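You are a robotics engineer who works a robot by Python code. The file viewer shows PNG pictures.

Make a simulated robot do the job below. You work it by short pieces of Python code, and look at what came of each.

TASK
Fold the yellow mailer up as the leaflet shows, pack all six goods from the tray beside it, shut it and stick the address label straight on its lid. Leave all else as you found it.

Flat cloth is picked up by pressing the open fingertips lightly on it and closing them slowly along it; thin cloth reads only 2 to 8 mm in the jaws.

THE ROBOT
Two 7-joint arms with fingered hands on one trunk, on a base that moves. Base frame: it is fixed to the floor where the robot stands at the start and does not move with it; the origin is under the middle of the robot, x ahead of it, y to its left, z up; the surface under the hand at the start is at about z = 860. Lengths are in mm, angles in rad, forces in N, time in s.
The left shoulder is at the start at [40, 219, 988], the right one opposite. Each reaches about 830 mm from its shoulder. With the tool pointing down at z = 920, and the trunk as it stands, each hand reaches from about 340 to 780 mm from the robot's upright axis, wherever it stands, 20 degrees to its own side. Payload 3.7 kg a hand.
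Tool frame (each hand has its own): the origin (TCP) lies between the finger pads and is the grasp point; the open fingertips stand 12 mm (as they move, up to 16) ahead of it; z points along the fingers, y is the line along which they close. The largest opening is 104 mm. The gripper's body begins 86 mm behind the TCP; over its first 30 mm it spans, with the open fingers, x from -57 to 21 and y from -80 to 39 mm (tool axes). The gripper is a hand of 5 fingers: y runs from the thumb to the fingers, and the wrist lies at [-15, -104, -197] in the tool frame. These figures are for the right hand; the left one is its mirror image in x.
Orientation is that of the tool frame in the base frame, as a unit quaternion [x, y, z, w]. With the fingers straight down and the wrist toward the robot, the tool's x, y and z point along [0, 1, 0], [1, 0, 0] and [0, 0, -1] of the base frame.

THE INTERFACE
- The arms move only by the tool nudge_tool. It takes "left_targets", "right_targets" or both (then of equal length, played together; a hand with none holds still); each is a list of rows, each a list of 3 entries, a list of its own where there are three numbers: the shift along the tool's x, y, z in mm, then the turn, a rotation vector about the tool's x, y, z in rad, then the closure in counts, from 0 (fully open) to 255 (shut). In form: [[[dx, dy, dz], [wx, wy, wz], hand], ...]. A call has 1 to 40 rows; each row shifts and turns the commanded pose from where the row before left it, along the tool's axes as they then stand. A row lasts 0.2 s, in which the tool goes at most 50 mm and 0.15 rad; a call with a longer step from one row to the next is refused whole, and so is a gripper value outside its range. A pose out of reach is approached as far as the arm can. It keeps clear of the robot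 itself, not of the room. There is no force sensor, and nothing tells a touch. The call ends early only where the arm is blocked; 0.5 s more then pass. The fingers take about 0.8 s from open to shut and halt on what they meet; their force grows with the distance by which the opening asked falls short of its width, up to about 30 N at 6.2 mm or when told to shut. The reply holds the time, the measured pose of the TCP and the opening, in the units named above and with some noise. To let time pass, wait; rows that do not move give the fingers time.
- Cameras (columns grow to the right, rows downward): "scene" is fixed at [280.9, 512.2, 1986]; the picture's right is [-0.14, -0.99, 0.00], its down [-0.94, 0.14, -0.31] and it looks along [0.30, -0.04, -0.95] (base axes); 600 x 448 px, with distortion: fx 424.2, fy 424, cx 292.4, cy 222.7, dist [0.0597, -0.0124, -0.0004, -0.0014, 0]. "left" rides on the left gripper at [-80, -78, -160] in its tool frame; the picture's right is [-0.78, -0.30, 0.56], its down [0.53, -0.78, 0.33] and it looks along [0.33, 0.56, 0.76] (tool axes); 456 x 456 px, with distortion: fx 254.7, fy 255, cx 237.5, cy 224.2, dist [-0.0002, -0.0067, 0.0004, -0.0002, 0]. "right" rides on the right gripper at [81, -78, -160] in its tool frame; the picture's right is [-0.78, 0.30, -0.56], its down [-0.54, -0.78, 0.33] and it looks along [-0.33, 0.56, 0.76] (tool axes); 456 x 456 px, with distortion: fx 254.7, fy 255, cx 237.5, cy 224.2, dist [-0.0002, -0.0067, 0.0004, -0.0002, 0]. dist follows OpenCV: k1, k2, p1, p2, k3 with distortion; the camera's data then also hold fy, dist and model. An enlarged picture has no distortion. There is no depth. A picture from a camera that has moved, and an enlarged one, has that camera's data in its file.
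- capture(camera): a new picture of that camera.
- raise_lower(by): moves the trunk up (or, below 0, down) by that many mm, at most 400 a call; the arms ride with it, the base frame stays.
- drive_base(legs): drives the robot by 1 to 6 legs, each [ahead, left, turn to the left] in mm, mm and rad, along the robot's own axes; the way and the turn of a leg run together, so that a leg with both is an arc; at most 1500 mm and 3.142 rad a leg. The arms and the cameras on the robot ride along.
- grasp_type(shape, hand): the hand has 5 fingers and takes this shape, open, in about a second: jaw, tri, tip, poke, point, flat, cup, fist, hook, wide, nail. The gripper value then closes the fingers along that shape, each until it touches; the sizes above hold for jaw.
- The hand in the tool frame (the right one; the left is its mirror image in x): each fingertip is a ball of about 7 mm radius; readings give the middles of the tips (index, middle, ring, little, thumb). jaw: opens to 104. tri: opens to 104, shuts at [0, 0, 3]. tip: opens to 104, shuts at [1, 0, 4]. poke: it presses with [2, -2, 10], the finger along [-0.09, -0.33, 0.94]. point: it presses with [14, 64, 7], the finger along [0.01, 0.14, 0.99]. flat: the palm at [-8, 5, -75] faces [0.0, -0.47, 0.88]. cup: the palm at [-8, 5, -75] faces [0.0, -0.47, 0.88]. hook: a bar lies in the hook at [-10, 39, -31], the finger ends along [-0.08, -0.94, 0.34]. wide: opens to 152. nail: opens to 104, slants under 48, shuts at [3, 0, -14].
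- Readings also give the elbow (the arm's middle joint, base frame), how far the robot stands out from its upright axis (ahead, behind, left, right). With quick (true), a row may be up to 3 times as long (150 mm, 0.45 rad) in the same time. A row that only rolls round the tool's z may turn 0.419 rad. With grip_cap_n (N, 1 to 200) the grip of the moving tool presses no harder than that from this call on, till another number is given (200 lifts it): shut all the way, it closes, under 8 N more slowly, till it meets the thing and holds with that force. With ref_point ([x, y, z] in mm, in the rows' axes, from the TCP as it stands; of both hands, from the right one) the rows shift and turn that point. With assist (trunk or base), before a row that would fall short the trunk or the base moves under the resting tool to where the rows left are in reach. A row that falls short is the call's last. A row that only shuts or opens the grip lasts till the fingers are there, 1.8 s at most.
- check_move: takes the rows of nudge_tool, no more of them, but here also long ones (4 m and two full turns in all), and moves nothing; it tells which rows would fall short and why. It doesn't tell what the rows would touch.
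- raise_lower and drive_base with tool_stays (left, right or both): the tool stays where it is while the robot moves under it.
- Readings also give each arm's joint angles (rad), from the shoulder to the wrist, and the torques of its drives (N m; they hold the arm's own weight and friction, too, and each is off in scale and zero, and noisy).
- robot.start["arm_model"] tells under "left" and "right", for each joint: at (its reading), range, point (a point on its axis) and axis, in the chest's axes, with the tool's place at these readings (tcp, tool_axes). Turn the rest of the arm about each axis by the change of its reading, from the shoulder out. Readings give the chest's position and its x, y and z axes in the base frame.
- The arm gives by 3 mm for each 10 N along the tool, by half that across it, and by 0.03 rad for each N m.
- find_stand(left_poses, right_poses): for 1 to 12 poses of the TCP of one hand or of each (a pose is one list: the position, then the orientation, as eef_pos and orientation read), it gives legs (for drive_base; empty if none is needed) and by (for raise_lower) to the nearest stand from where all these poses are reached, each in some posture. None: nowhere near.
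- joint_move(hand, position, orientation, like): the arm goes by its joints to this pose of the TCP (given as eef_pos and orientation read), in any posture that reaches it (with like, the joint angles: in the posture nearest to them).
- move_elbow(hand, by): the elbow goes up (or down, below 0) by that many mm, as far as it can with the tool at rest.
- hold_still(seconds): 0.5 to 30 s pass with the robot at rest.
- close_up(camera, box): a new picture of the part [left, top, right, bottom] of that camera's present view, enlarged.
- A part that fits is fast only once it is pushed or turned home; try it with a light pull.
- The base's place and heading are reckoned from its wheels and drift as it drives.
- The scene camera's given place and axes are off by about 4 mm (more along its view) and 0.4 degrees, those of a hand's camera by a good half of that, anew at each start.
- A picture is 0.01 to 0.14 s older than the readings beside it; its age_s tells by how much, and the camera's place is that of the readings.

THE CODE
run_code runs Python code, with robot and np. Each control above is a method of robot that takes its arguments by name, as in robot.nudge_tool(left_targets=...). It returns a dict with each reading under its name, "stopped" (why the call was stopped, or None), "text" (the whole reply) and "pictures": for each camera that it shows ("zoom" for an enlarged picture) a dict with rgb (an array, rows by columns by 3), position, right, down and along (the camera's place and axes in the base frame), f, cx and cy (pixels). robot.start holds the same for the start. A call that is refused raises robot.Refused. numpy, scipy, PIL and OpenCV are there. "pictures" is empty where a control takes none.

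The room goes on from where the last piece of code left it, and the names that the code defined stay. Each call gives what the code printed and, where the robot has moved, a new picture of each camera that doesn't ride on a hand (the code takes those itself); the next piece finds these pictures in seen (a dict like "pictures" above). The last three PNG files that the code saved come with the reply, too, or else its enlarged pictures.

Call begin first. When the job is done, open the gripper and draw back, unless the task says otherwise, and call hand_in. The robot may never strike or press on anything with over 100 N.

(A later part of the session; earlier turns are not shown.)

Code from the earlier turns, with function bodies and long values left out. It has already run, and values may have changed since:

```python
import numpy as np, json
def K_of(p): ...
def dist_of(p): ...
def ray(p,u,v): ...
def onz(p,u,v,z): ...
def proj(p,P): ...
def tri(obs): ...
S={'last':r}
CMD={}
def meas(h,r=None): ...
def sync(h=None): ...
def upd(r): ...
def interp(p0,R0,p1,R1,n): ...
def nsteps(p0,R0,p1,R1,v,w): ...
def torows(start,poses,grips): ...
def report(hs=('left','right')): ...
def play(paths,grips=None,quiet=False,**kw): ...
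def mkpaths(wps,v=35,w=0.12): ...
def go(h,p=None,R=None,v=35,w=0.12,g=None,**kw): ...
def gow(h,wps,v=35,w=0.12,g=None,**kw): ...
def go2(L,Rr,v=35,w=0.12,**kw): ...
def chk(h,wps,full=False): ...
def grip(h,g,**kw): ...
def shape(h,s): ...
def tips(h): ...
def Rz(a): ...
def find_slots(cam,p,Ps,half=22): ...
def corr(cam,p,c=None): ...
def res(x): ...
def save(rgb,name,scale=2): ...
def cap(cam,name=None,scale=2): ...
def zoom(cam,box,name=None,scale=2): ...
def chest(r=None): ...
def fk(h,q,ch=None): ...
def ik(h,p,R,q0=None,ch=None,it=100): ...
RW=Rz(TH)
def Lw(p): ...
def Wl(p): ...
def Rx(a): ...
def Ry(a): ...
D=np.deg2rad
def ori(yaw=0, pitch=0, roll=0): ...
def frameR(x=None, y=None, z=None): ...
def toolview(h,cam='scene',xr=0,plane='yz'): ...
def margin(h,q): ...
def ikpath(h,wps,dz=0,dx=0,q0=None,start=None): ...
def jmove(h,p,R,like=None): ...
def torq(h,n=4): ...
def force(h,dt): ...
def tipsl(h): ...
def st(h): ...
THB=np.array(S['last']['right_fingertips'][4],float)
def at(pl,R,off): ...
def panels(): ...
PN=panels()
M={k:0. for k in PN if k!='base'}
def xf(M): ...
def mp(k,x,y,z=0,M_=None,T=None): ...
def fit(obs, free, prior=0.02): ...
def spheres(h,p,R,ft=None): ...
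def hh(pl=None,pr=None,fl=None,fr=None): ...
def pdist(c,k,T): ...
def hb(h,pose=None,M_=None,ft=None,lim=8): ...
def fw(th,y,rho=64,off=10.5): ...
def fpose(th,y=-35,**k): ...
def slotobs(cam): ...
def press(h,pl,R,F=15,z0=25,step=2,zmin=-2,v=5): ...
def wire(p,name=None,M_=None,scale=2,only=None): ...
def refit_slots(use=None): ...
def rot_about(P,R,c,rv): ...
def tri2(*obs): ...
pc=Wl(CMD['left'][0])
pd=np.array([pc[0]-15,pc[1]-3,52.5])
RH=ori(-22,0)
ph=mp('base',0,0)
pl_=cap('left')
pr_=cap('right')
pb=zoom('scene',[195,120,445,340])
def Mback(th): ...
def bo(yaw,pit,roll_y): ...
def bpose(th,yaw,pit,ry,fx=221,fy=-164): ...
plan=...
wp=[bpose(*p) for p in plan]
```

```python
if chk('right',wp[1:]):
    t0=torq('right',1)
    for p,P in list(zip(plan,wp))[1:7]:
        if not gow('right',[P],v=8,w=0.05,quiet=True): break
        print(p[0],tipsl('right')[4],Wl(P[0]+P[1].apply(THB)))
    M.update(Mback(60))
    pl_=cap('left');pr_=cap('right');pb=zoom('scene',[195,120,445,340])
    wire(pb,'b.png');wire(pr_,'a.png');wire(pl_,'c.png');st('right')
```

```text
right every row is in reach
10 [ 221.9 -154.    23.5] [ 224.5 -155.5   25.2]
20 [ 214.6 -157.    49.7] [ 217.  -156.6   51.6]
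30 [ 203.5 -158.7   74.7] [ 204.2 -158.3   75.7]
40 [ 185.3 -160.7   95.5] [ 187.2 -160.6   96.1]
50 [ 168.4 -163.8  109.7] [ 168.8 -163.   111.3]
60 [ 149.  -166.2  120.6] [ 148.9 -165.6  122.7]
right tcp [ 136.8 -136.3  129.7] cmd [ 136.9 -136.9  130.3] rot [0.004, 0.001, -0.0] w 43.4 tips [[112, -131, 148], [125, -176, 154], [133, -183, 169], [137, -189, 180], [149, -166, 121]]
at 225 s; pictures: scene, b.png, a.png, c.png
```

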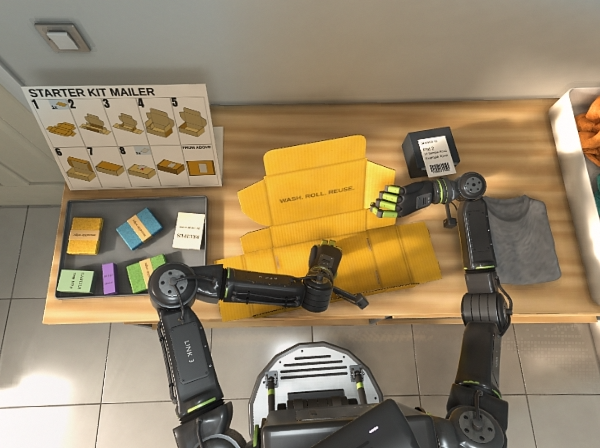

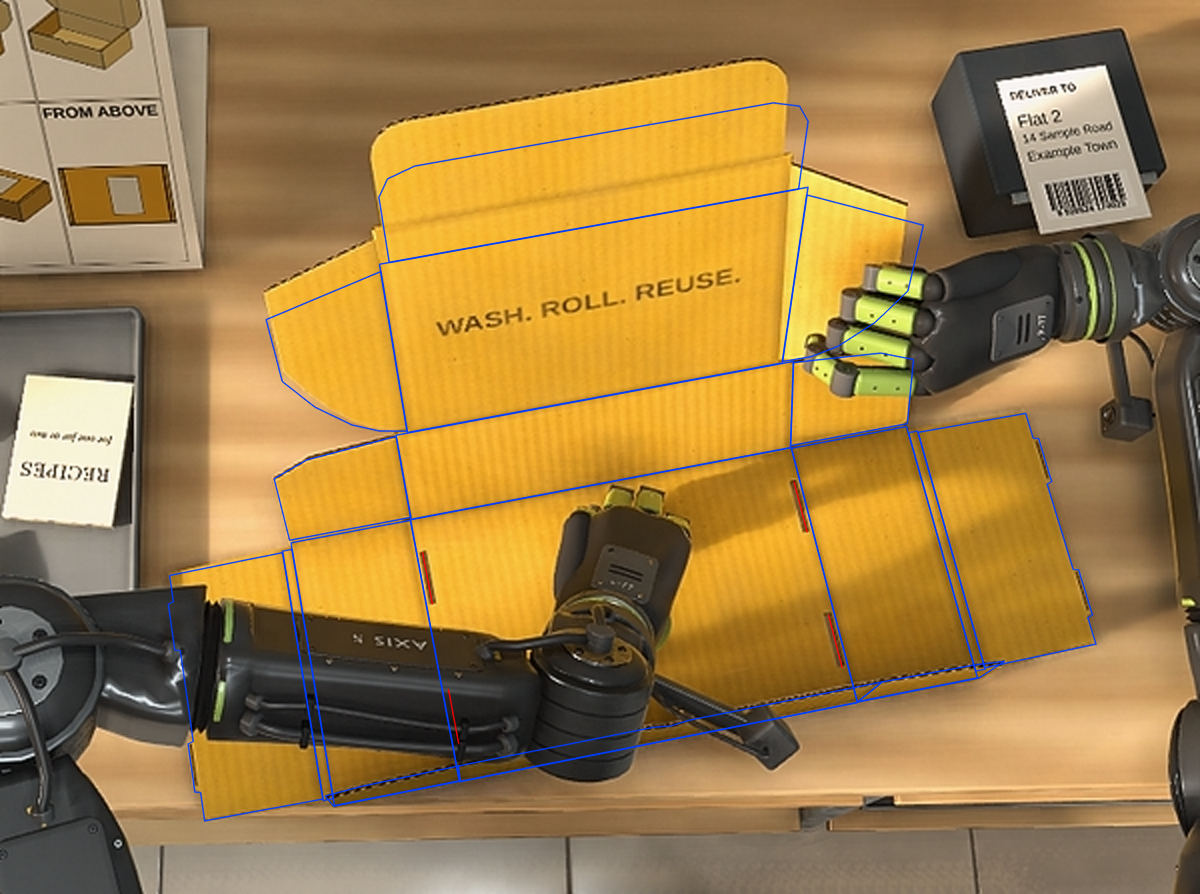

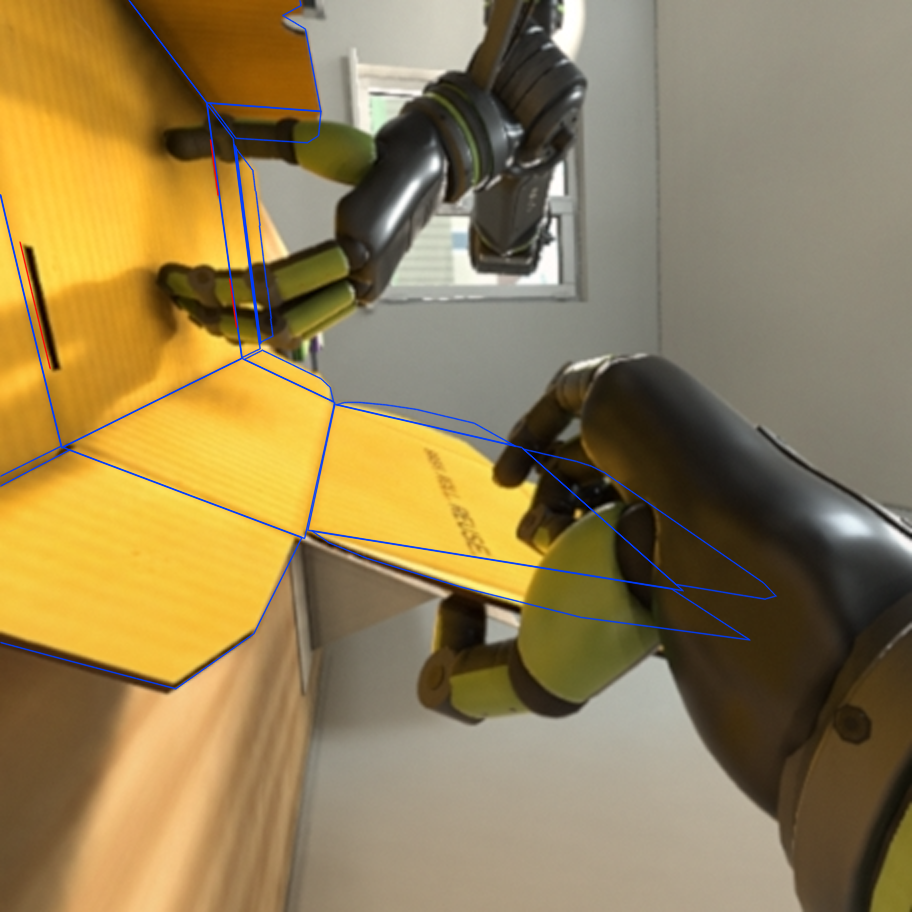

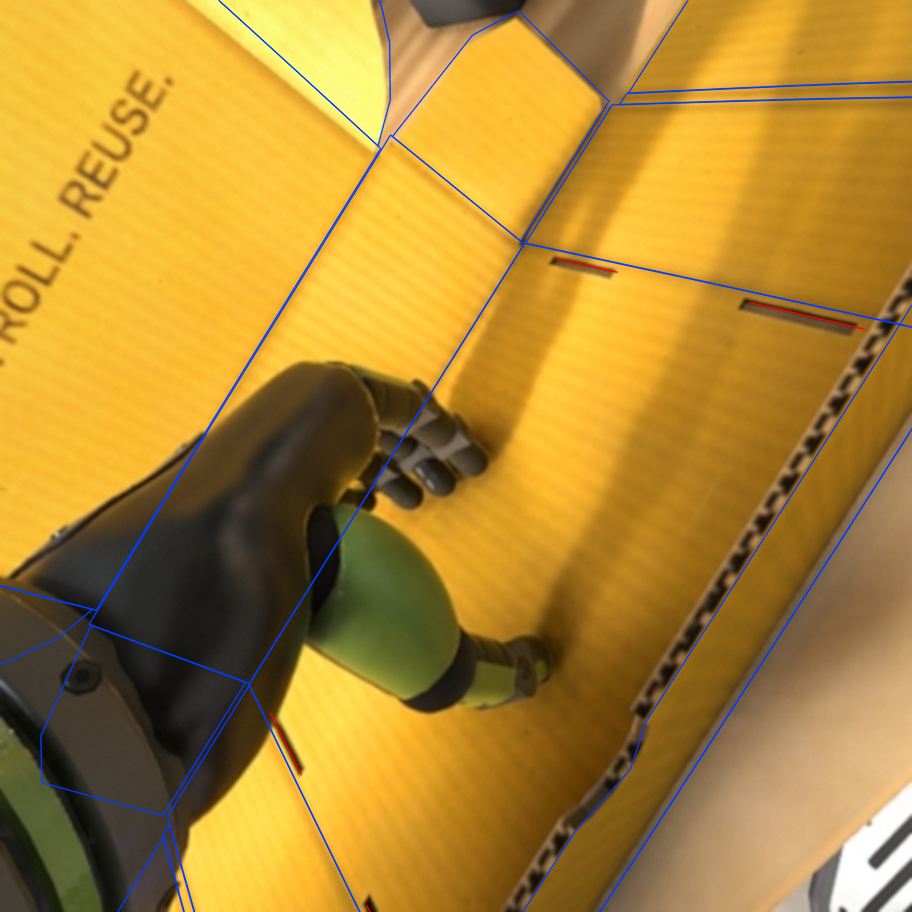

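```python
def Mback(th): return dict(M,back=th,lid=8,dustR=22)
for th in (100,108,115,120): print(th,hb('left',meas('left'),Mback(th),lim=25))
plan2=[(75,93,48,64),(90,96,48,76),(100,98,48,84),(110,100,48,92)]
wp=[bpose(*p) for p in plan2]
for p,P,(q,e,w) in zip(plan2,wp,ikpath('right',wp)):
    c,r_=spheres('right',*P)
    print(p,hb('right',P,Mback(p[0]),lim=12),'wrist',c[0],'cam',c[11],np.round(q,2).tolist(),round(e,3),hh(pr=P))
if chk('right',wp):
    for p,P in list(zip(plan2,wp)):
        if not gow('right',[P],v=8,w=0.05,quiet=True): break
        print(p[0],tipsl('right')[4],Wl(P[0]+P[1].apply(THB)))
    M.update(Mback(110))
    pl_=cap('left');pr_=cap('right');pb=zoom('scene',[195,120,445,340])
    wire(pb,'b.png');wire(pr_,'a.png');st('right')
```

```text
100 {'base': (1, 33), 'back': (12, 28), 'lid': (18, 22), 'table': (3, 33)}
108 {'base': (1, 33), 'back': (4, 27), 'lid': (7, 22), 'table': (3, 33)}
115 {'base': (1, 33), 'back': (-4, 27), 'lid': (-6, 7), 'tuck': (6, 1), 'table': (3, 33)}
120 {'base': (1, 33), 'back': (-9, 27), 'lid': (-16, 1), 'tuck': (-15, 0), 'table': (3, 33)}
(75, 93, 48, 64) {'dustR': (1, 33)} wrist [ 101.2 -359.6  181. ] cam [  47.8 -339.5   91.4] [0.77, 0.58, -0.35, 1.26, 2.17, -1.55, -2.38] 0.0 (110, 6, 16)
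(90, 96, 48, 76) {'dustR': (1, 33)} wrist [  60.1 -363.4  182.3] cam [  26.7 -346.1   83. ] [0.62, 0.64, -0.28, 1.47, 2.16, -1.51, -2.53] 0.0 (99, 6, 17)
(100, 98, 48, 84) {'dustR': (1, 29)} wrist [  31.9 -365.8  177.6] cam [  12.9 -350.2   74.3] [0.51, 0.68, -0.23, 1.59, 2.14, -1.49, -2.65] 0.0 (95, 6, 17)
(110, 100, 48, 92) {'dustR': (-1, 29)} wrist [   4.  -367.9  168.2] cam [  -0.1 -354.    63. ] [0.39, 0.71, -0.17, 1.7, 2.12, -1.46, -2.79] 0.0 (95, 6, 17)
right every row is in reach
75 [ 115.4 -171.3  131.5] [ 115.9 -169.6  133.1]
90 [  82.8 -176.5  134.9] [  81.6 -174.1  134.2]
100 [  60.9 -177.2  128.1] [  59.1 -177.1  130. ]
110 [  38.3 -179.8  122.9] [  37.7 -179.9  121.8]
right tcp [  22.  -151.4  118.5] cmd [  23.  -151.8  117.2] rot [0.001, 0.001, -0.003] w 43.5 tips [[-9, -147, 115], [-2, -191, 133], [-6, -196, 150], [-9, -201, 162], [38, -180, 123]]
at 230 s; pictures: scene, b.png, a.png
```

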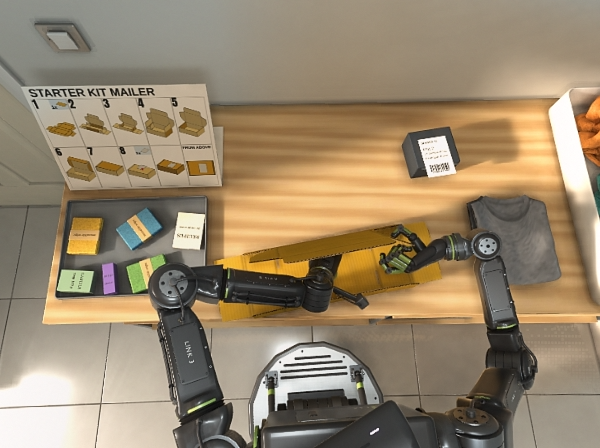

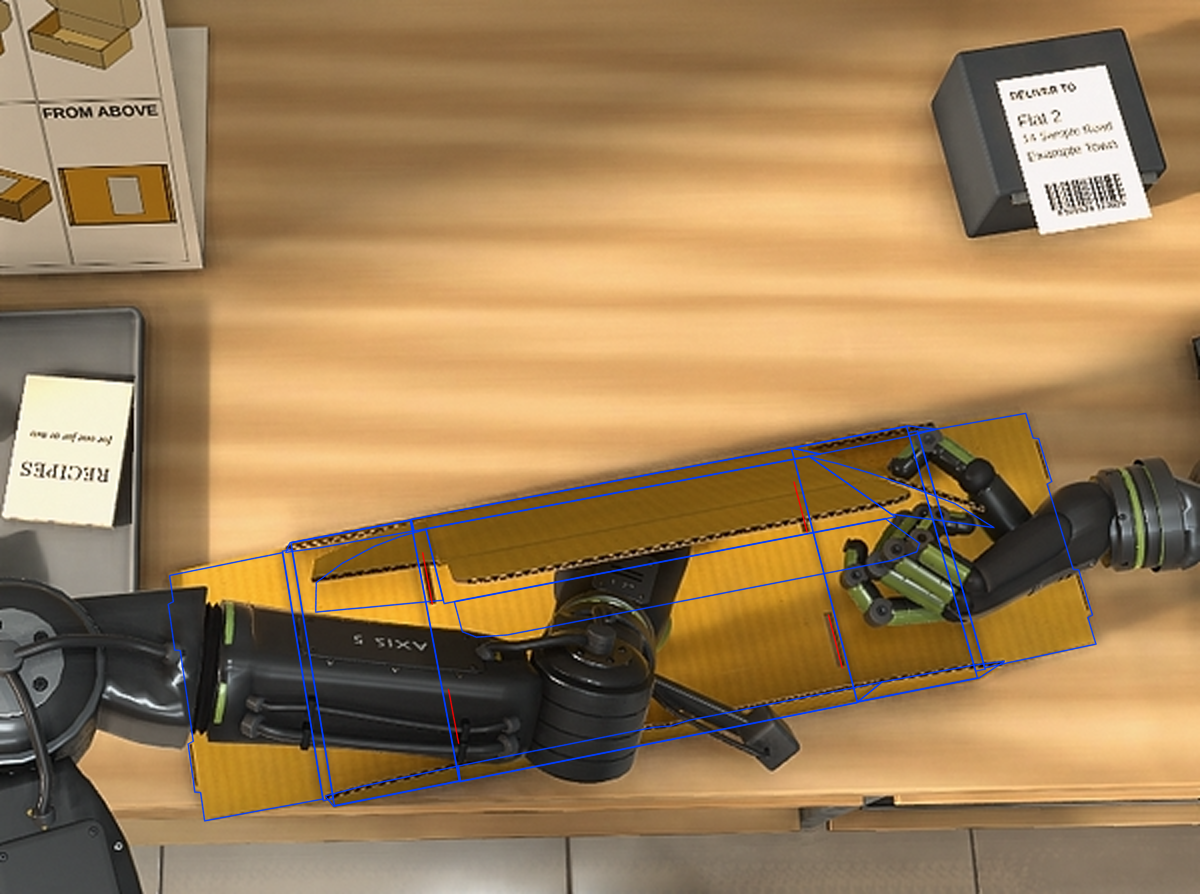

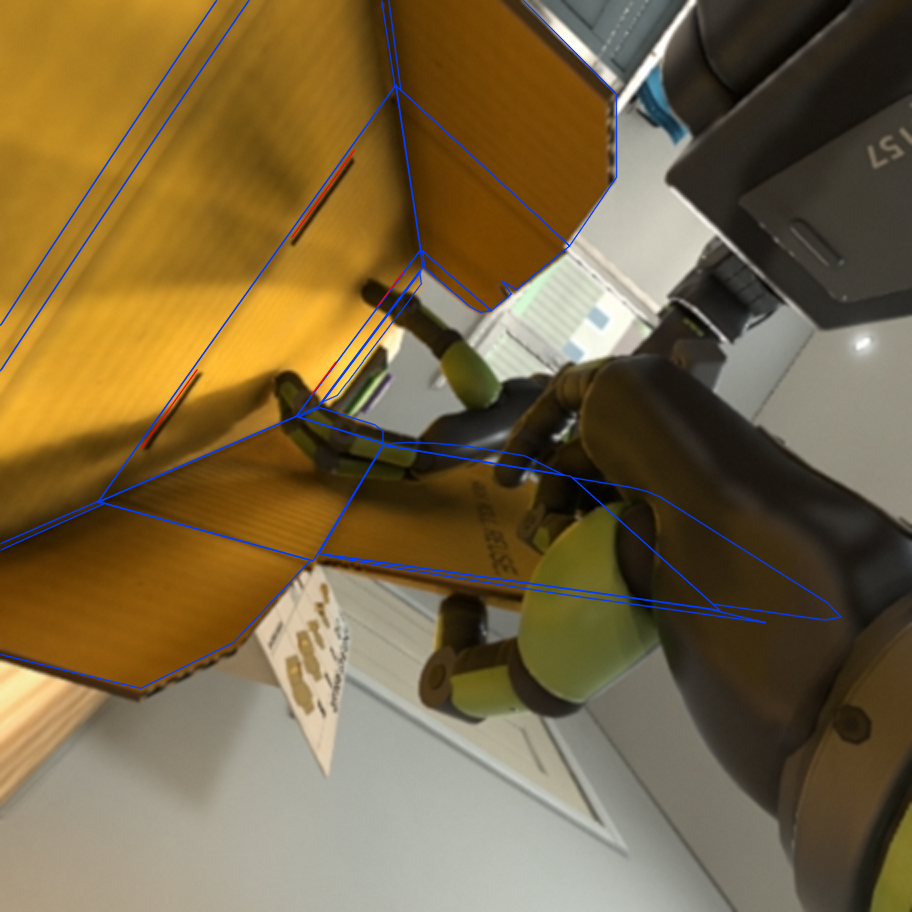

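```python
def Mb2(th,l,d): return dict(M,back=th,lid=l,dustR=d)
wp=[at(mp('dustR',221,-164,-10.5,M_=Mb2(th,l,d)),bo(yaw,48,ry),THB) for th,l,d,yaw,ry in [(100,7,20,98,84),(88,5,16,96,74),(76,3,12,93,64),(64,2,8,90,55)]]
gow('right',wp,v=8,w=0.06);st('right')
M.update(back=66,lid=2,dustR=8)
pr_=cap('right');pb=zoom('scene',[195,120,445,340])
wire(pb,'b.png');wire(pr_,'a.png')
```

```text
right meas [633.8 253.  988.9] err(meas-cmd) [-0.  -0.3  0.8] rot [0.001, -0.004, -0.005] w 43.3
right tcp [ 142.5 -136.1  128.9] cmd [ 142.5 -135.8  128.1] rot [0.001, -0.004, -0.005] w 43.3 tips [[116, -131, 146], [130, -176, 153], [136, -183, 168], [140, -189, 179], [155, -165, 121]]
at 235 s; pictures: scene, b.png, a.png
```

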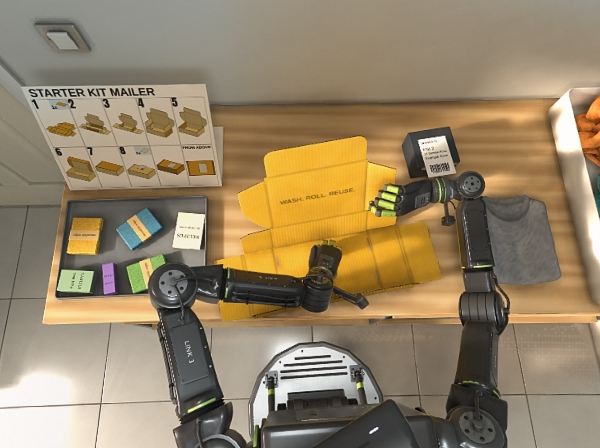

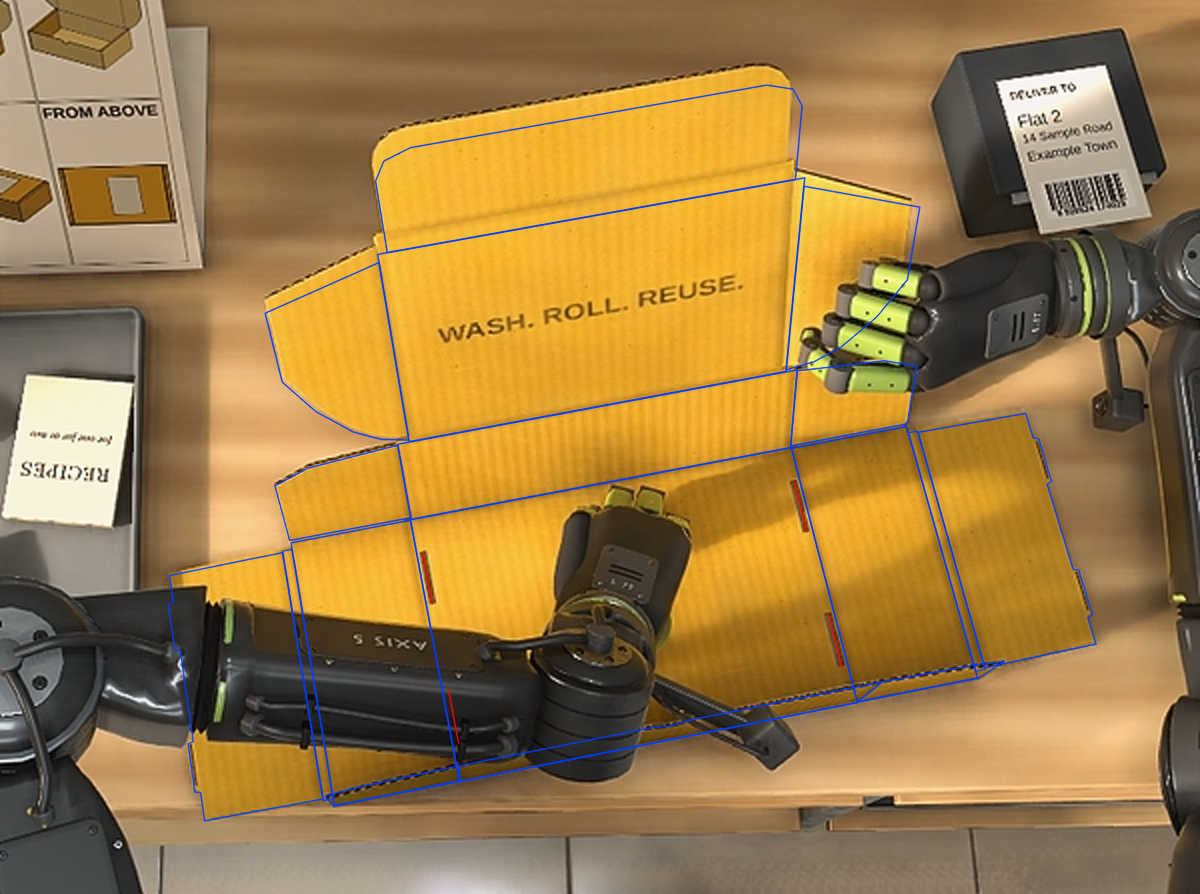

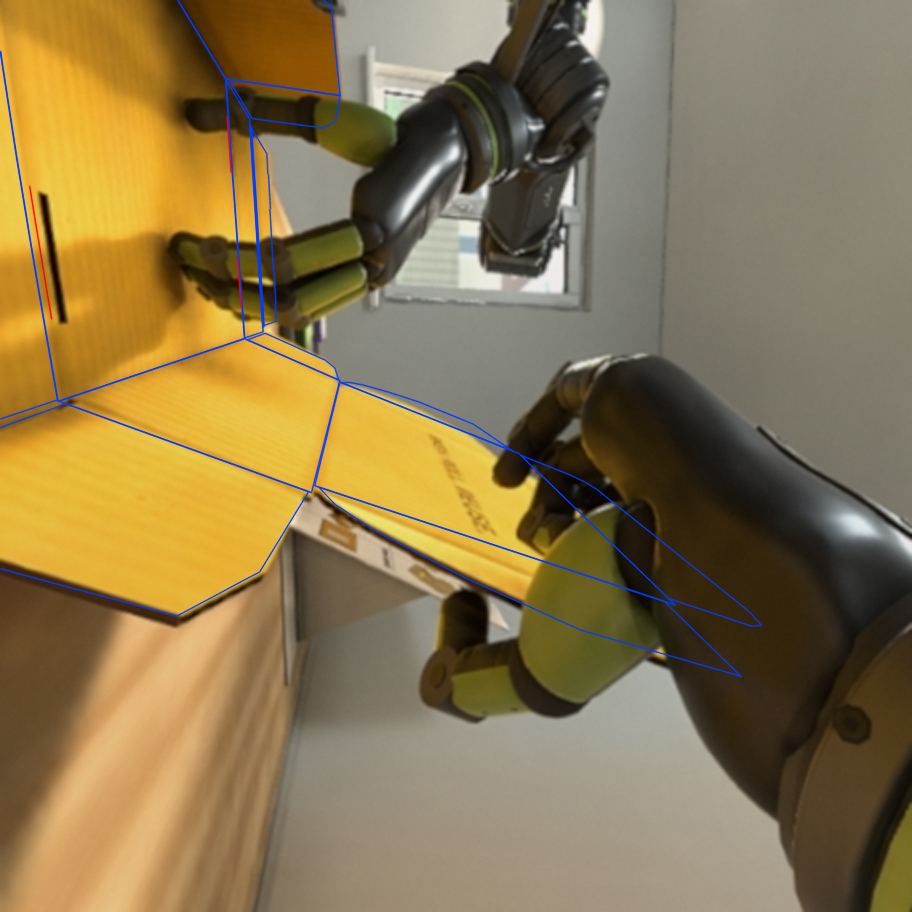

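```python
M.update(back=66,lid=-1,dustR=14)
p,R=CMD['right']
gow('right',[(p+RW.apply([5,-60,5]),R),(Lw([110,-280,200]),ori(95,35))],v=20)
shape('right','point')
go('left',Lw([ph[0],ph[1],50]),v=12,quiet=True)
RH=ori(-90+M['yaw'],0);ps_=mp('base',-42,218)
gow('left',[(Lw([ph[0],ph[1],130]),None),(Lw([ps_[0],ps_[1],130]),RH)])
shape('left','wide');grip('left',35,quiet=True);upd(robot.hold_still(seconds=0.5));print(S['last']['left_fingertips'],S['last']['left_joint angles'])
for y in (218,225):
  for th in (120,135,145):
    q=mp('base',-42,y);print(y,th,hb('left',(Lw([q[0],q[1],2]),RH),dict(M,back=th,lid=8),lim=15))
```

```text
right meas [ 589.6  112.4 1062.4] err(meas-cmd) [ 0.5 -0.   2.4] rot [0.003, 0.004, -0.0] w 43.3
right point [[13.7, 65.3, -1.5], [-11.2, -8.1, -51.7], [-25.1, -9.9, -57.2], [-37.6, -11.3, -63.6], [18.0, 34.1, -26.9]] None
left meas [434.5 598.9 990.1] err(meas-cmd) [-1.1  1.3  0.1] rot [0.004, 0.0, 0.0] w 65.5
left wide [[-6.1, 82.1, -13.8], [12.4, 80.5, -11.1], [26.8, 81.6, -14.7], [45.2, 75.1, -34.4], [0.9, -83.0, -14.5]] None
[[-5.8, 71.7, -5.6], [11.2, 73.2, -3.7], [26.4, 74.0, -7.1], [43.0, 70.2, -28.9], [-0.1, -73.8, -5.6]] [1.649, 1.248, -1.571, 2.19, 1.967, -1.059, -0.578]
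218 120 {'base': (6, 21), 'sideL': (-4, 21), 'innerL': (-2, 33), 'table': (-2, 21)}
218 135 {'base': (6, 21), 'dustL': (4, 7), 'sideL': (-4, 21), 'innerL': (-2, 33), 'table': (-2, 21)}
218 145 {'base': (6, 21), 'dustL': (-12, 6), 'sideL': (-4, 21), 'innerL': (-2, 33), 'table': (-2, 21)}
225 120 {'base': (13, 21), 'sideL': (-4, 21), 'innerL': (-2, 33), 'table': (-2, 21)}
225 135 {'base': (13, 21), 'dustL': (6, 7), 'sideL': (-4, 21), 'innerL': (-2, 33), 'table': (-2, 21)}
225 145 {'base': (13, 21), 'dustL': (-6, 6), 'sideL': (-4, 21), 'innerL': (-2, 33), 'table': (-2, 21)}
at 247 s; pictures: scene
```

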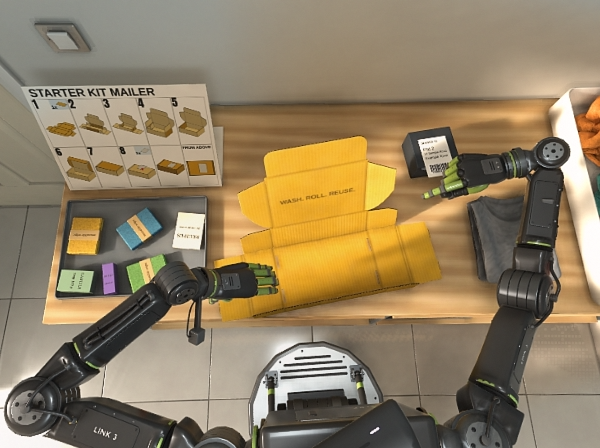

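```python
grip('left',62,quiet=True)
ps_=mp('base',-42,222)
go('left',Lw([ps_[0],ps_[1],40]),RH,v=25,quiet=True)
press('left',ps_[:2],RH,24,z0=21,zmin=-12)
FT=np.array(S['last']['right_fingertips'],float);IDX=FT[0].copy();print(FT)
def Mb3(th):
    s=np.clip((th-66)/40,0,1);return dict(M,back=th,lid=-1+11*s,dustR=14+8*s)
def ppose(th,yaw,pit,ry=0,fx=250,fy=-155,off=10.5):
    return at(mp('dustR',fx,fy,-off,M_=Mb3(th)),bo(yaw,pit,ry),IDX)
def clear(h,P,M_,skip=(),ft=None):
    c,r=spheres(h,*P,ft);T=xf(M_);keep=[i for i in range(len(c)) if i not in skip];c=c[keep];r=r[keep]
    return min([(pdist(c,k,T)-r).min() for k in PN]+[(c[:,2]-r).min()])
for th in (66,90,115,143):
    out=[]
    for yaw in (75,85,95,105,115):
        for pit in (10,25,40,55):
            for ry in (-40,-20,0,20):
                P=ppose(th,yaw,pit,ry)
                cl=clear('right',P,Mb3(th),skip=(16,17))
                if cl>4:
                    q,e=ik('right',*P,it=30)
                    if e<0.005: out.append((round(cl),yaw,pit,ry,round(float(margin('right',q).min()),2)))
    print(th,sorted(out,reverse=True)[:14])
```

```text
press left z -1 F [  2.7   0.4 -24.2]
left tcp [-83.8 191.9  10.3] cmd [-85.  194.2  -1. ] rot [-0.005, -0.013, 0.004] w 115.9 tips [[-81, 130, 11], [-66, 133, 11], [-48, 131, 13], [-33, 137, 34], [-93, 252, 9]]
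[[ 13.7  61.1  -0.7]
 [-10.1  -6.7 -58.5]
 [-25.1  -8.7 -62.8]
 [-37.2 -10.5 -68. ]
 [ 18.   31.1 -27. ]]
66 []
90 [(16, 75, 10, -40, 0.03), (14, 105, 40, 20, 0.03), (14, 105, 10, 0, 0.03), (13, 95, 25, 0, 0.13), (13, 85, 10, -20, 0.04), (12, 95, 40, 0, 0.07), (12, 95, 10, 0, 0.15), (10, 115, 25, 20, 0.05), (10, 85, 25, -20, 0.13), (10, 75, 25, -40, 0.1), (9, 95, 40, 20, 0.19), (8, 95, 55, -20, 0.03), (8, 85, 55, 20, 0.23), (8, 85, 40, -40, 0.12)]
115 [(31, 115, 10, 0, 0.04), (31, 105, 10, -20, 0.03), (31, 95, 10, -40, 0.03), (29, 115, 25, 0, 0.03), (29, 85, 10, -40, 0.03), (28, 95, 10, -20, 0.03), (27, 115, 25, 20, 0.1), (27, 105, 10, 0, 0.1), (27, 75, 10, -40, 0.04), (26, 115, 40, 20, 0.04), (26, 105, 25, -20, 0.03), (25, 105, 25, 0, 0.07), (24, 95, 25, -40, 0.03), (24, 85, 10, -20, 0.14)]
143 [(34, 115, 10, 0, 0.09), (33, 85, 10, -40, 0.06), (33, 75, 10, -40, 0.17), (32, 115, 10, 20, 0.32), (32, 115, 10, -20, 0.04), (32, 105, 10, 0, 0.22), (32, 105, 10, -20, 0.03), (32, 95, 10, -20, 0.14), (31, 85, 10, -20, 0.27), (30, 75, 10, -20, 0.41), (29, 115, 25, 20, 0.21), (29, 105, 10, 20, 0.47), (29, 95, 10, 0, 0.37), (29, 95, 10, -40, 0.03)]
at 257 s; pictures: scene
```

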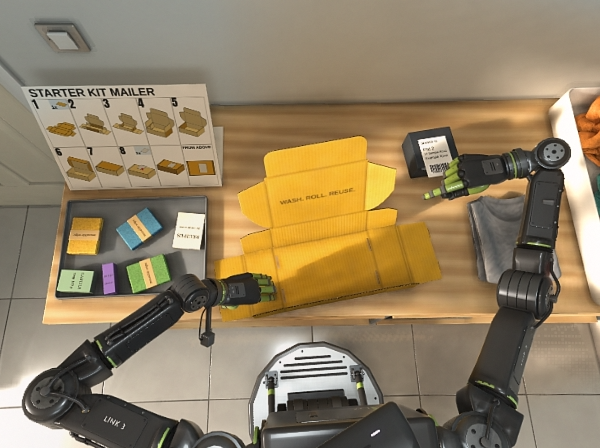

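```python
plan3=[(66,78,55,10,-215,16),(66,78,55,10,-175,16),(72,80,54,10,-174,10.5),(82,84,50,10,-170,10.5),(94,88,44,10,-165,10.5),(108,90,36,5,-160,10.5),(122,92,28,0,-158,10.5),(134,92,22,0,-157,10.5),(144,92,20,0,-157,10.5)]
wp=[ppose(th,yaw,pit,ry,fy=fy,off=off,fx=246) for th,yaw,pit,ry,fy,off in plan3]
for p,P,(q,e,w) in zip(plan3,wp,ikpath('right',wp)):
    c,r_=spheres('right',*P)
    print(p,round(clear('right',P,Mb3(p[0]),skip=(16,17))),hb('right',P,Mb3(p[0])),'tip',c[17],'wrist',c[0],'cam',c[11],np.round(q,2).tolist(),round(e,3))
chk('right',wp)
```

```text
(66, 78, 55, 10, -215, 16) 56 {} tip [ 160.2 -215.4  149.1] wrist [ 174.7 -472.   113.1] cam [  76.1 -433.   106.8] [1.09, 0.48, -0.3, 0.36, 2.11, -1.84, -1.82] 0.119
(66, 78, 55, 10, -175, 16) 17 {'dustR': (1, 16)} tip [ 163.8 -175.7  145. ] wrist [ 178.3 -432.4  109. ] cam [  79.8 -393.4  102.7] [1.09, 0.42, -0.29, 0.36, 2.07, -1.78, -1.84] 0.083
(72, 80, 54, 10, -174, 10.5) 14 {'dustR': (-2, 16)} tip [ 140.4 -176.5  154. ] wrist [ 162.9 -433.3  124. ] cam [  63.2 -397.5  116.8] [1.13, 0.42, -0.3, 0.3, 2.03, -1.84, -1.87] 0.075
(82, 84, 50, 10, -170, 10.5) 11 {'dustR': (0, 17)} tip [ 108.8 -176.6  159.8] wrist [ 145.9 -433.4  150.6] cam [  44.3 -404.   140.7] [1.03, 0.48, -0.29, 0.57, 2.03, -1.83, -1.73] 0.001
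(94, 88, 44, 10, -165, 10.5) 12 {'dustR': (0, 17)} tip [  70.6 -176.7  158.2] wrist [ 120.7 -430.6  178.7] cam [  17.9 -407.7  165. ] [0.9, 0.56, -0.29, 0.9, 2.04, -1.8, -1.58] 0.0
(108, 90, 36, 5, -160, 10.5) 13 {'dustR': (0, 17)} tip [  29.5 -177.3  145.5] wrist [  86.3 -424.4  200.8] cam [ -17.7 -405.1  191.1] [0.79, 0.66, -0.3, 1.18, 2.03, -1.77, -1.39] 0.0
(122, 92, 28, 0, -158, 10.5) 18 {'dustR': (0, 17)} tip [  -2.6 -179.6  126. ] wrist [  65.8 -414.2  213.7] cam [ -39.1 -399.   208.2] [0.75, 0.73, -0.34, 1.33, 1.99, -1.78, -1.28] 0.0
(134, 92, 22, 0, -157, 10.5) 22 {'dustR': (0, 17)} tip [ -25.8 -181.7  103.4] wrist [  40.8 -406.   215.9] cam [ -64.  -391.5  207.1] [0.67, 0.8, -0.33, 1.48, 1.95, -1.74, -1.25] 0.0
(144, 92, 20, 0, -157, 10.5) 25 {'dustR': (0, 17)} tip [ -41.4 -183.8   81. ] wrist [  24.6 -404.   201.5] cam [ -80.2 -389.9  191.6] [0.59, 0.83, -0.32, 1.55, 1.93, -1.71, -1.27] 0.0
right right hand would fall short: row 1, 2, 3 (row 1: joint 6 at its end (1 is at the shoulder); short by 68.0 mm and 0.227 rad; another posture of the arm reaches the last pose; with assist the robot looks for a place from which the rows are in reach)
at 257 s; pictures: scene
```

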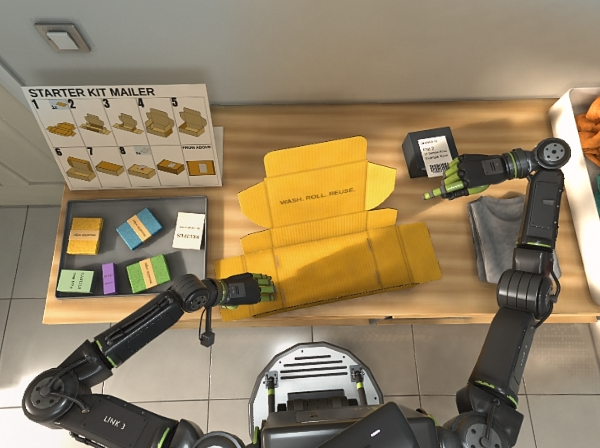

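```python
for th,fy,off in ((66,-177,16),(82,-170,10.5),(105,-162,10.5)):
    out=[]
    for yaw in (55,65,75,85):
        for pit in (25,40,55,70):
            for ry in (-80,-60,-40,-20,0,20):
                P=ppose(th,yaw,pit,ry,fy=fy,off=off,fx=246)
                cl=clear('right',P,Mb3(th),skip=(15,16,17))
                if cl>6:
                    q,e=ik('right',*P,it=40)
                    if e<0.003 and q[3]>0.55 and margin('right',q).min()>0.15: out.append((round(cl),yaw,pit,ry,round(float(q[3]),2),round(float(margin('right',q).min()),2),hb('right',P,Mb3(th)).get('dustR')))
    print(th,sorted(out,key=lambda t:-t[0])[:16])
```

```text
66 [(21, 65, 55, 20, 0.55, 0.45, (-1, 16)), (20, 75, 40, 20, 0.58, 0.42, (-4, 16)), (19, 85, 25, 20, 0.59, 0.37, (-6, 16)), (18, 55, 55, 20, 0.93, 0.54, (-4, 16)), (18, 65, 40, 20, 0.96, 0.69, (-5, 16)), (18, 65, 55, 0, 0.78, 0.59, (0, 16)), (17, 65, 70, -20, 0.89, 0.53, (3, 16)), (17, 75, 25, 0, 0.65, 0.39, (-2, 16)), (17, 75, 25, 20, 0.94, 0.59, (-7, 16)), (17, 75, 70, -40, 0.74, 0.54, (5, 17)), (17, 85, 70, -60, 0.59, 0.41, (5, 17)), (16, 55, 40, 20, 1.22, 0.71, (-7, 16)), (16, 55, 55, 0, 1.13, 0.63, (-3, 16)), (16, 65, 40, 0, 0.94, 0.64, (-3, 16)), (16, 65, 55, -20, 0.89, 0.63, (2, 16)), (16, 85, 70, -80, 0.82, 0.52, (5, 17))]
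82 [(14, 75, 55, 20, 0.79, 0.37, (-3, 16)), (14, 85, 40, 20, 0.81, 0.32, (-2, 16)), (13, 85, 40, 0, 0.66, 0.23, (0, 17)), (12, 65, 55, 20, 1.07, 0.52, (-6, 16)), (12, 75, 55, 0, 0.9, 0.45, (0, 17)), (12, 75, 70, 0, 0.72, 0.36, (0, 17)), (12, 85, 25, 0, 0.82, 0.26, (0, 17)), (12, 85, 55, -80, 0.78, 0.25, (0, 17)), (12, 85, 55, -60, 0.72, 0.25, (0, 17)), (12, 85, 55, -40, 0.64, 0.23, (0, 17)), (12, 85, 70, -20, 0.6, 0.27, (0, 17)), (11, 65, 70, 0, 1.05, 0.43, (-3, 16)), (11, 75, 40, -40, 0.77, 0.25, (0, 17)), (11, 75, 40, -20, 0.92, 0.38, (0, 17)), (11, 75, 40, 0, 1.03, 0.49, (0, 17)), (11, 75, 40, 20, 1.09, 0.56, (-5, 16))]
105 [(19, 55, 25, -60, 1.23, 0.17, (0, 17)), (18, 55, 40, -80, 1.26, 0.24, (0, 17)), (18, 65, 40, -80, 1.15, 0.21, (0, 17)), (18, 75, 40, -80, 1.02, 0.15, (0, 17)), (17, 75, 25, -40, 1.1, 0.18, (0, 17)), (17, 85, 25, -20, 1.09, 0.2, (0, 17)), (14, 65, 25, -40, 1.31, 0.32, (0, 17)), (14, 75, 40, -60, 1.14, 0.27, (0, 17)), (13, 85, 25, 0, 1.3, 0.38, (0, 17)), (13, 85, 40, -40, 1.01, 0.21, (0, 17)), (12, 65, 40, -60, 1.32, 0.39, (0, 17)), (12, 75, 25, -20, 1.32, 0.38, (0, 17)), (12, 85, 40, -20, 1.1, 0.3, (0, 17)), (11, 85, 40, 0, 1.19, 0.38, (0, 17)), (10, 55, 25, -40, 1.5, 0.43, (0, 17)), (10, 55, 40, -60, 1.49, 0.48, (0, 17))]
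at 257 s; pictures: none, as the robot has not moved
```

```python
plan3=[(66,66,58,-20,-220,18),(66,66,58,-20,-176,18),(72,70,54,-18,-174,10.5),(82,76,45,-12,-170,10.5),(94,80,38,-8,-165,10.5),(108,84,30,-4,-160,10.5),(122,88,25,0,-158,10.5),(134,90,21,0,-157,10.5),(144,90,20,0,-157,10.5)]
wp=[ppose(th,yaw,pit,ry,fy=fy,off=off,fx=246) for th,yaw,pit,ry,fy,off in plan3]
print([round(clear('right',P,Mb3(p[0]),skip=(16,17))) for p,P in zip(plan3,wp)])
if chk('right',wp):
    gow('right',wp[:1],v=25);gow('right',wp[1:2],v=10)
    wire(cap('right'),'c.png')
    for p,P in list(zip(plan3,wp))[2:7]:
        if not gow('right',[P],v=8,w=0.05,quiet=True): break
        print(p[0],tipsl('right')[0],Wl(P[0]+P[1].apply(IDX)))
    M2=Mb3(122)
    pr_=cap('right');pb=zoom('scene',[195,150,445,370])
    wire(pb,'b.png',M2);wire(pr_,'a.png',M2);st('left')
```

```text
[58, 16, 13, 11, 9, 12, 17, 22, 24]
right every row is in reach
right meas [626.6 132.2 960.9] err(meas-cmd) [-2.4  0.4  1. ] rot [0.001, -0.003, -0.004] w 96.0
right meas [636.6 175.2 956.9] err(meas-cmd) [-0.   0.3  1.5] rot [-0.0, -0.006, -0.003] w 0.1
72 [ 142.4 -175.8  156.3] [ 140.4 -176.5  154. ]
82 [ 108.8 -176.5  159.2] [ 108.8 -176.6  159.8]
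94 [  74.3 -175.8  159.6] [  70.6 -176.7  158.2]
108 [  31.2 -175.5  147.1] [  29.5 -177.3  145.5]
122 [  -3.5 -177.8  126.9] [  -2.6 -179.6  126. ]
left tcp [-83.7 192.1  10.7] cmd [-85.  194.2  -1. ] rot [-0.006, -0.015, 0.002] w 115.9 tips [[-82, 129, 11], [-66, 133, 12], [-48, 131, 14], [-34, 137, 35], [-91, 254, 9]]
at 268 s; pictures: scene, c.png, b.png, a.png
```

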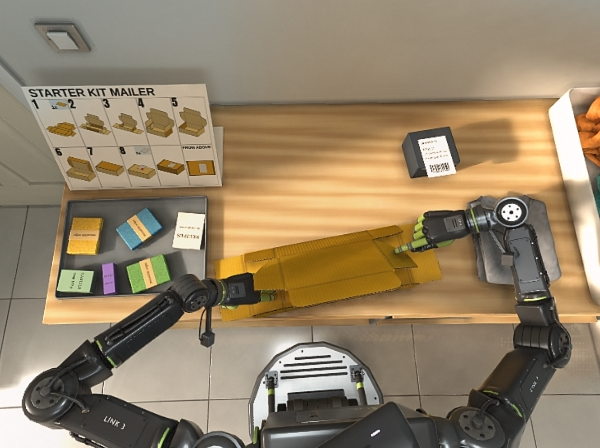

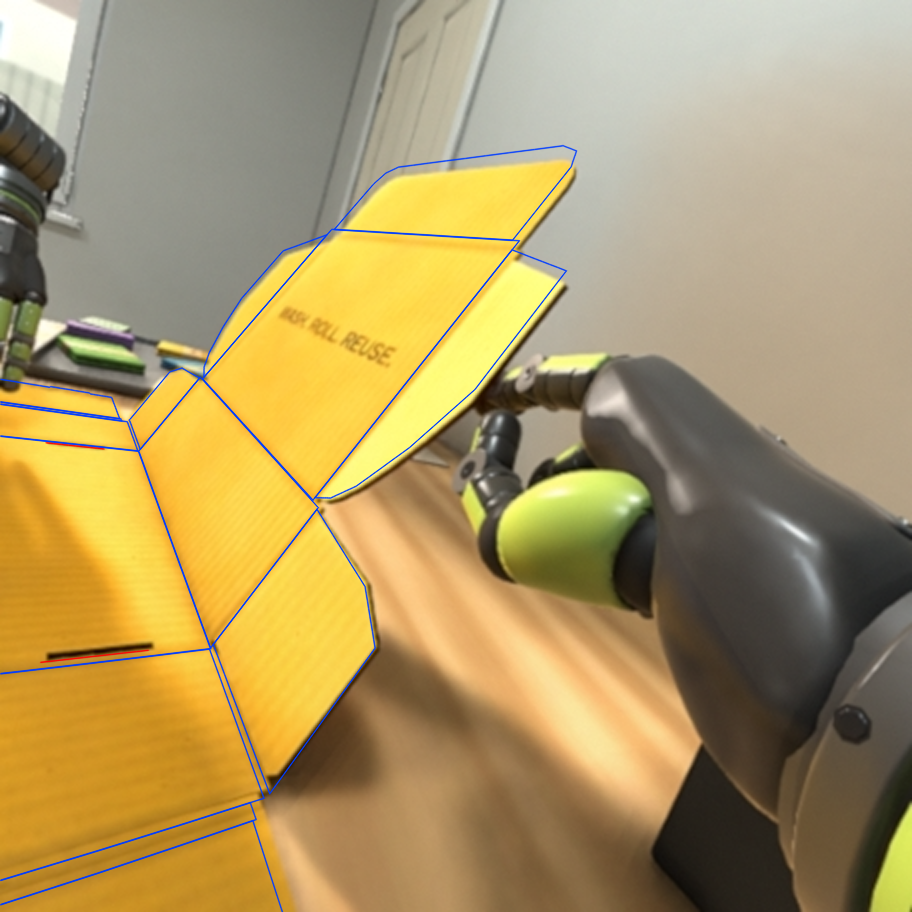

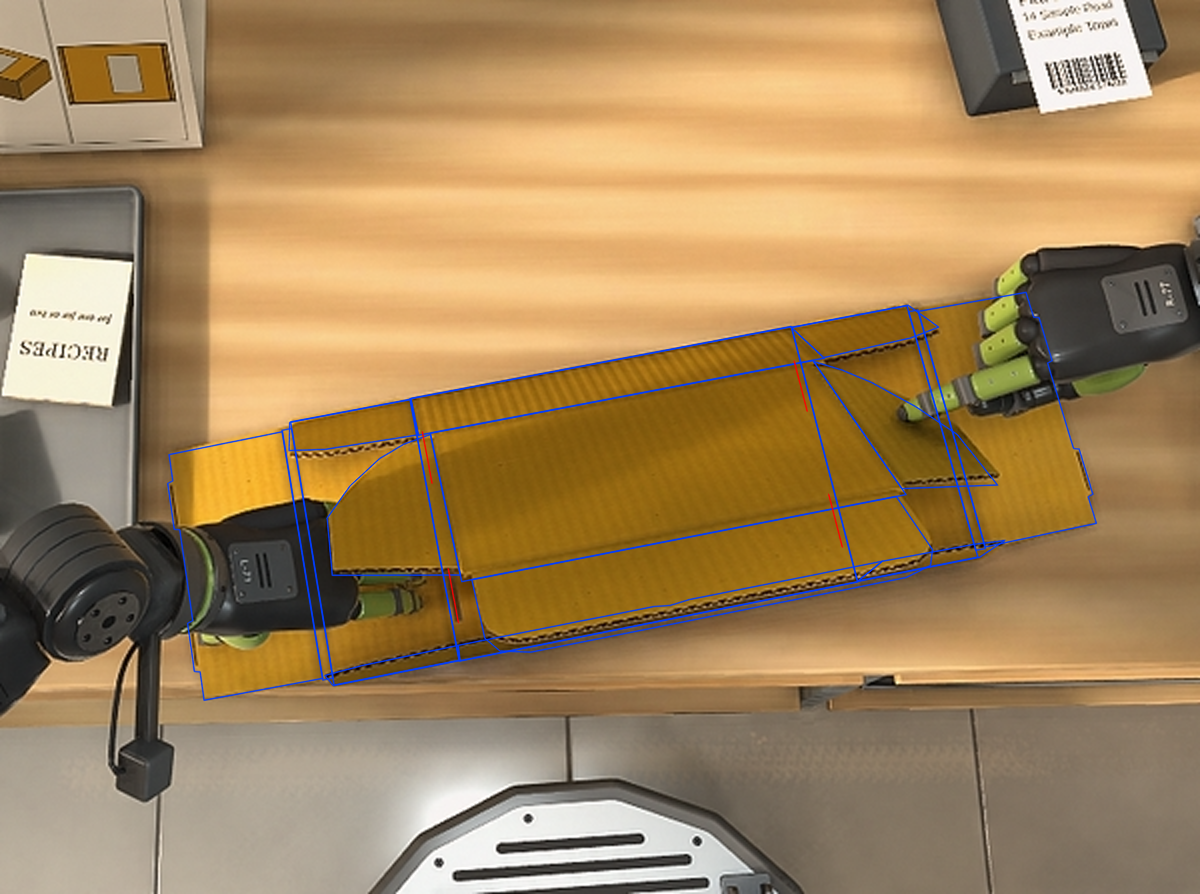

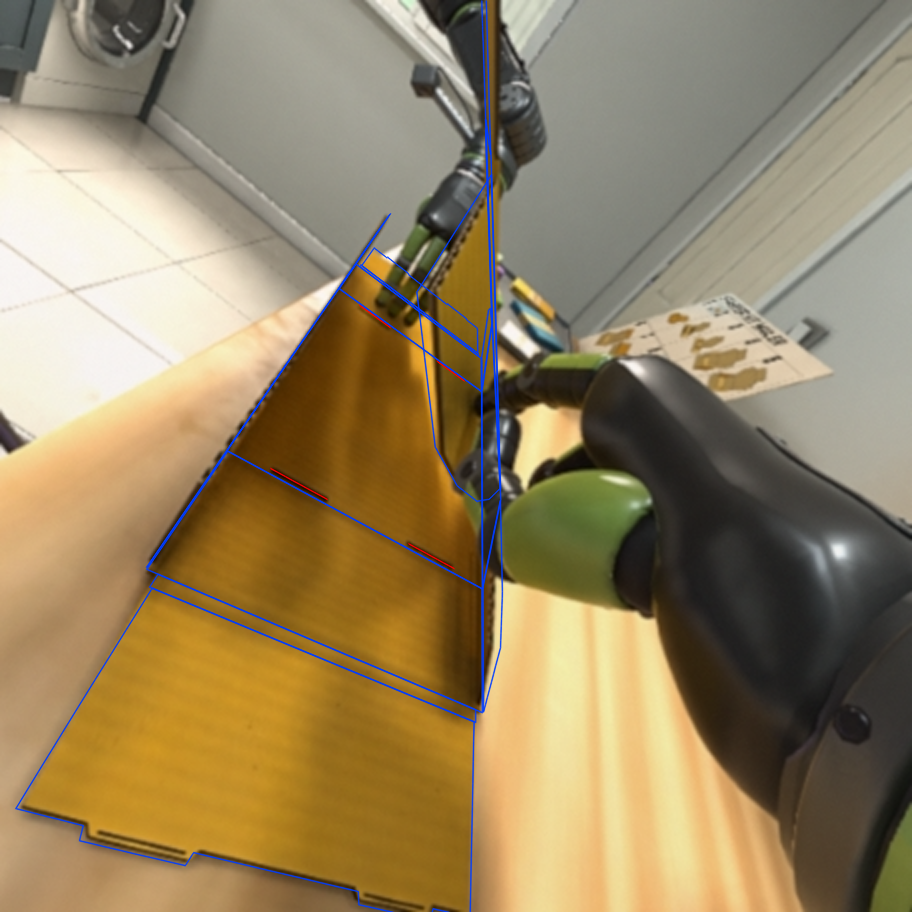

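```python
def pp(th):
    A=np.array([p for p in plan3[2:]],float)
    yaw,pit,ry,fy=[np.interp(th,A[:,0],A[:,k]) for k in (1,2,3,4)]
    return ppose(th,yaw,pit,ry,fy=fy,fx=246)
gow('right',[pp(131),pp(139)],v=7,w=0.05)
pr_=cap('right');wire(pr_,'c.png',Mb3(139))
gow('right',[pp(t) for t in (128,116,104,92,80)],v=9,w=0.06)
M.update(back=88,lid=2,dustR=14)
pr_=cap('right');pb=zoom('scene',[195,150,445,370])
wire(pb,'b.png');wire(pr_,'a.png')
```

```text
right meas [471.2 165.4 930.8] err(meas-cmd) [1.  0.2 0.3] rot [0.008, -0.001, -0.007] w 0.0
right meas [597.6 172.7 975.1] err(meas-cmd) [0.5 1.5 0.3] rot [0.004, -0.003, 0.001] w 96.0
at 274 s; pictures: scene, c.png, b.png, a.png
```

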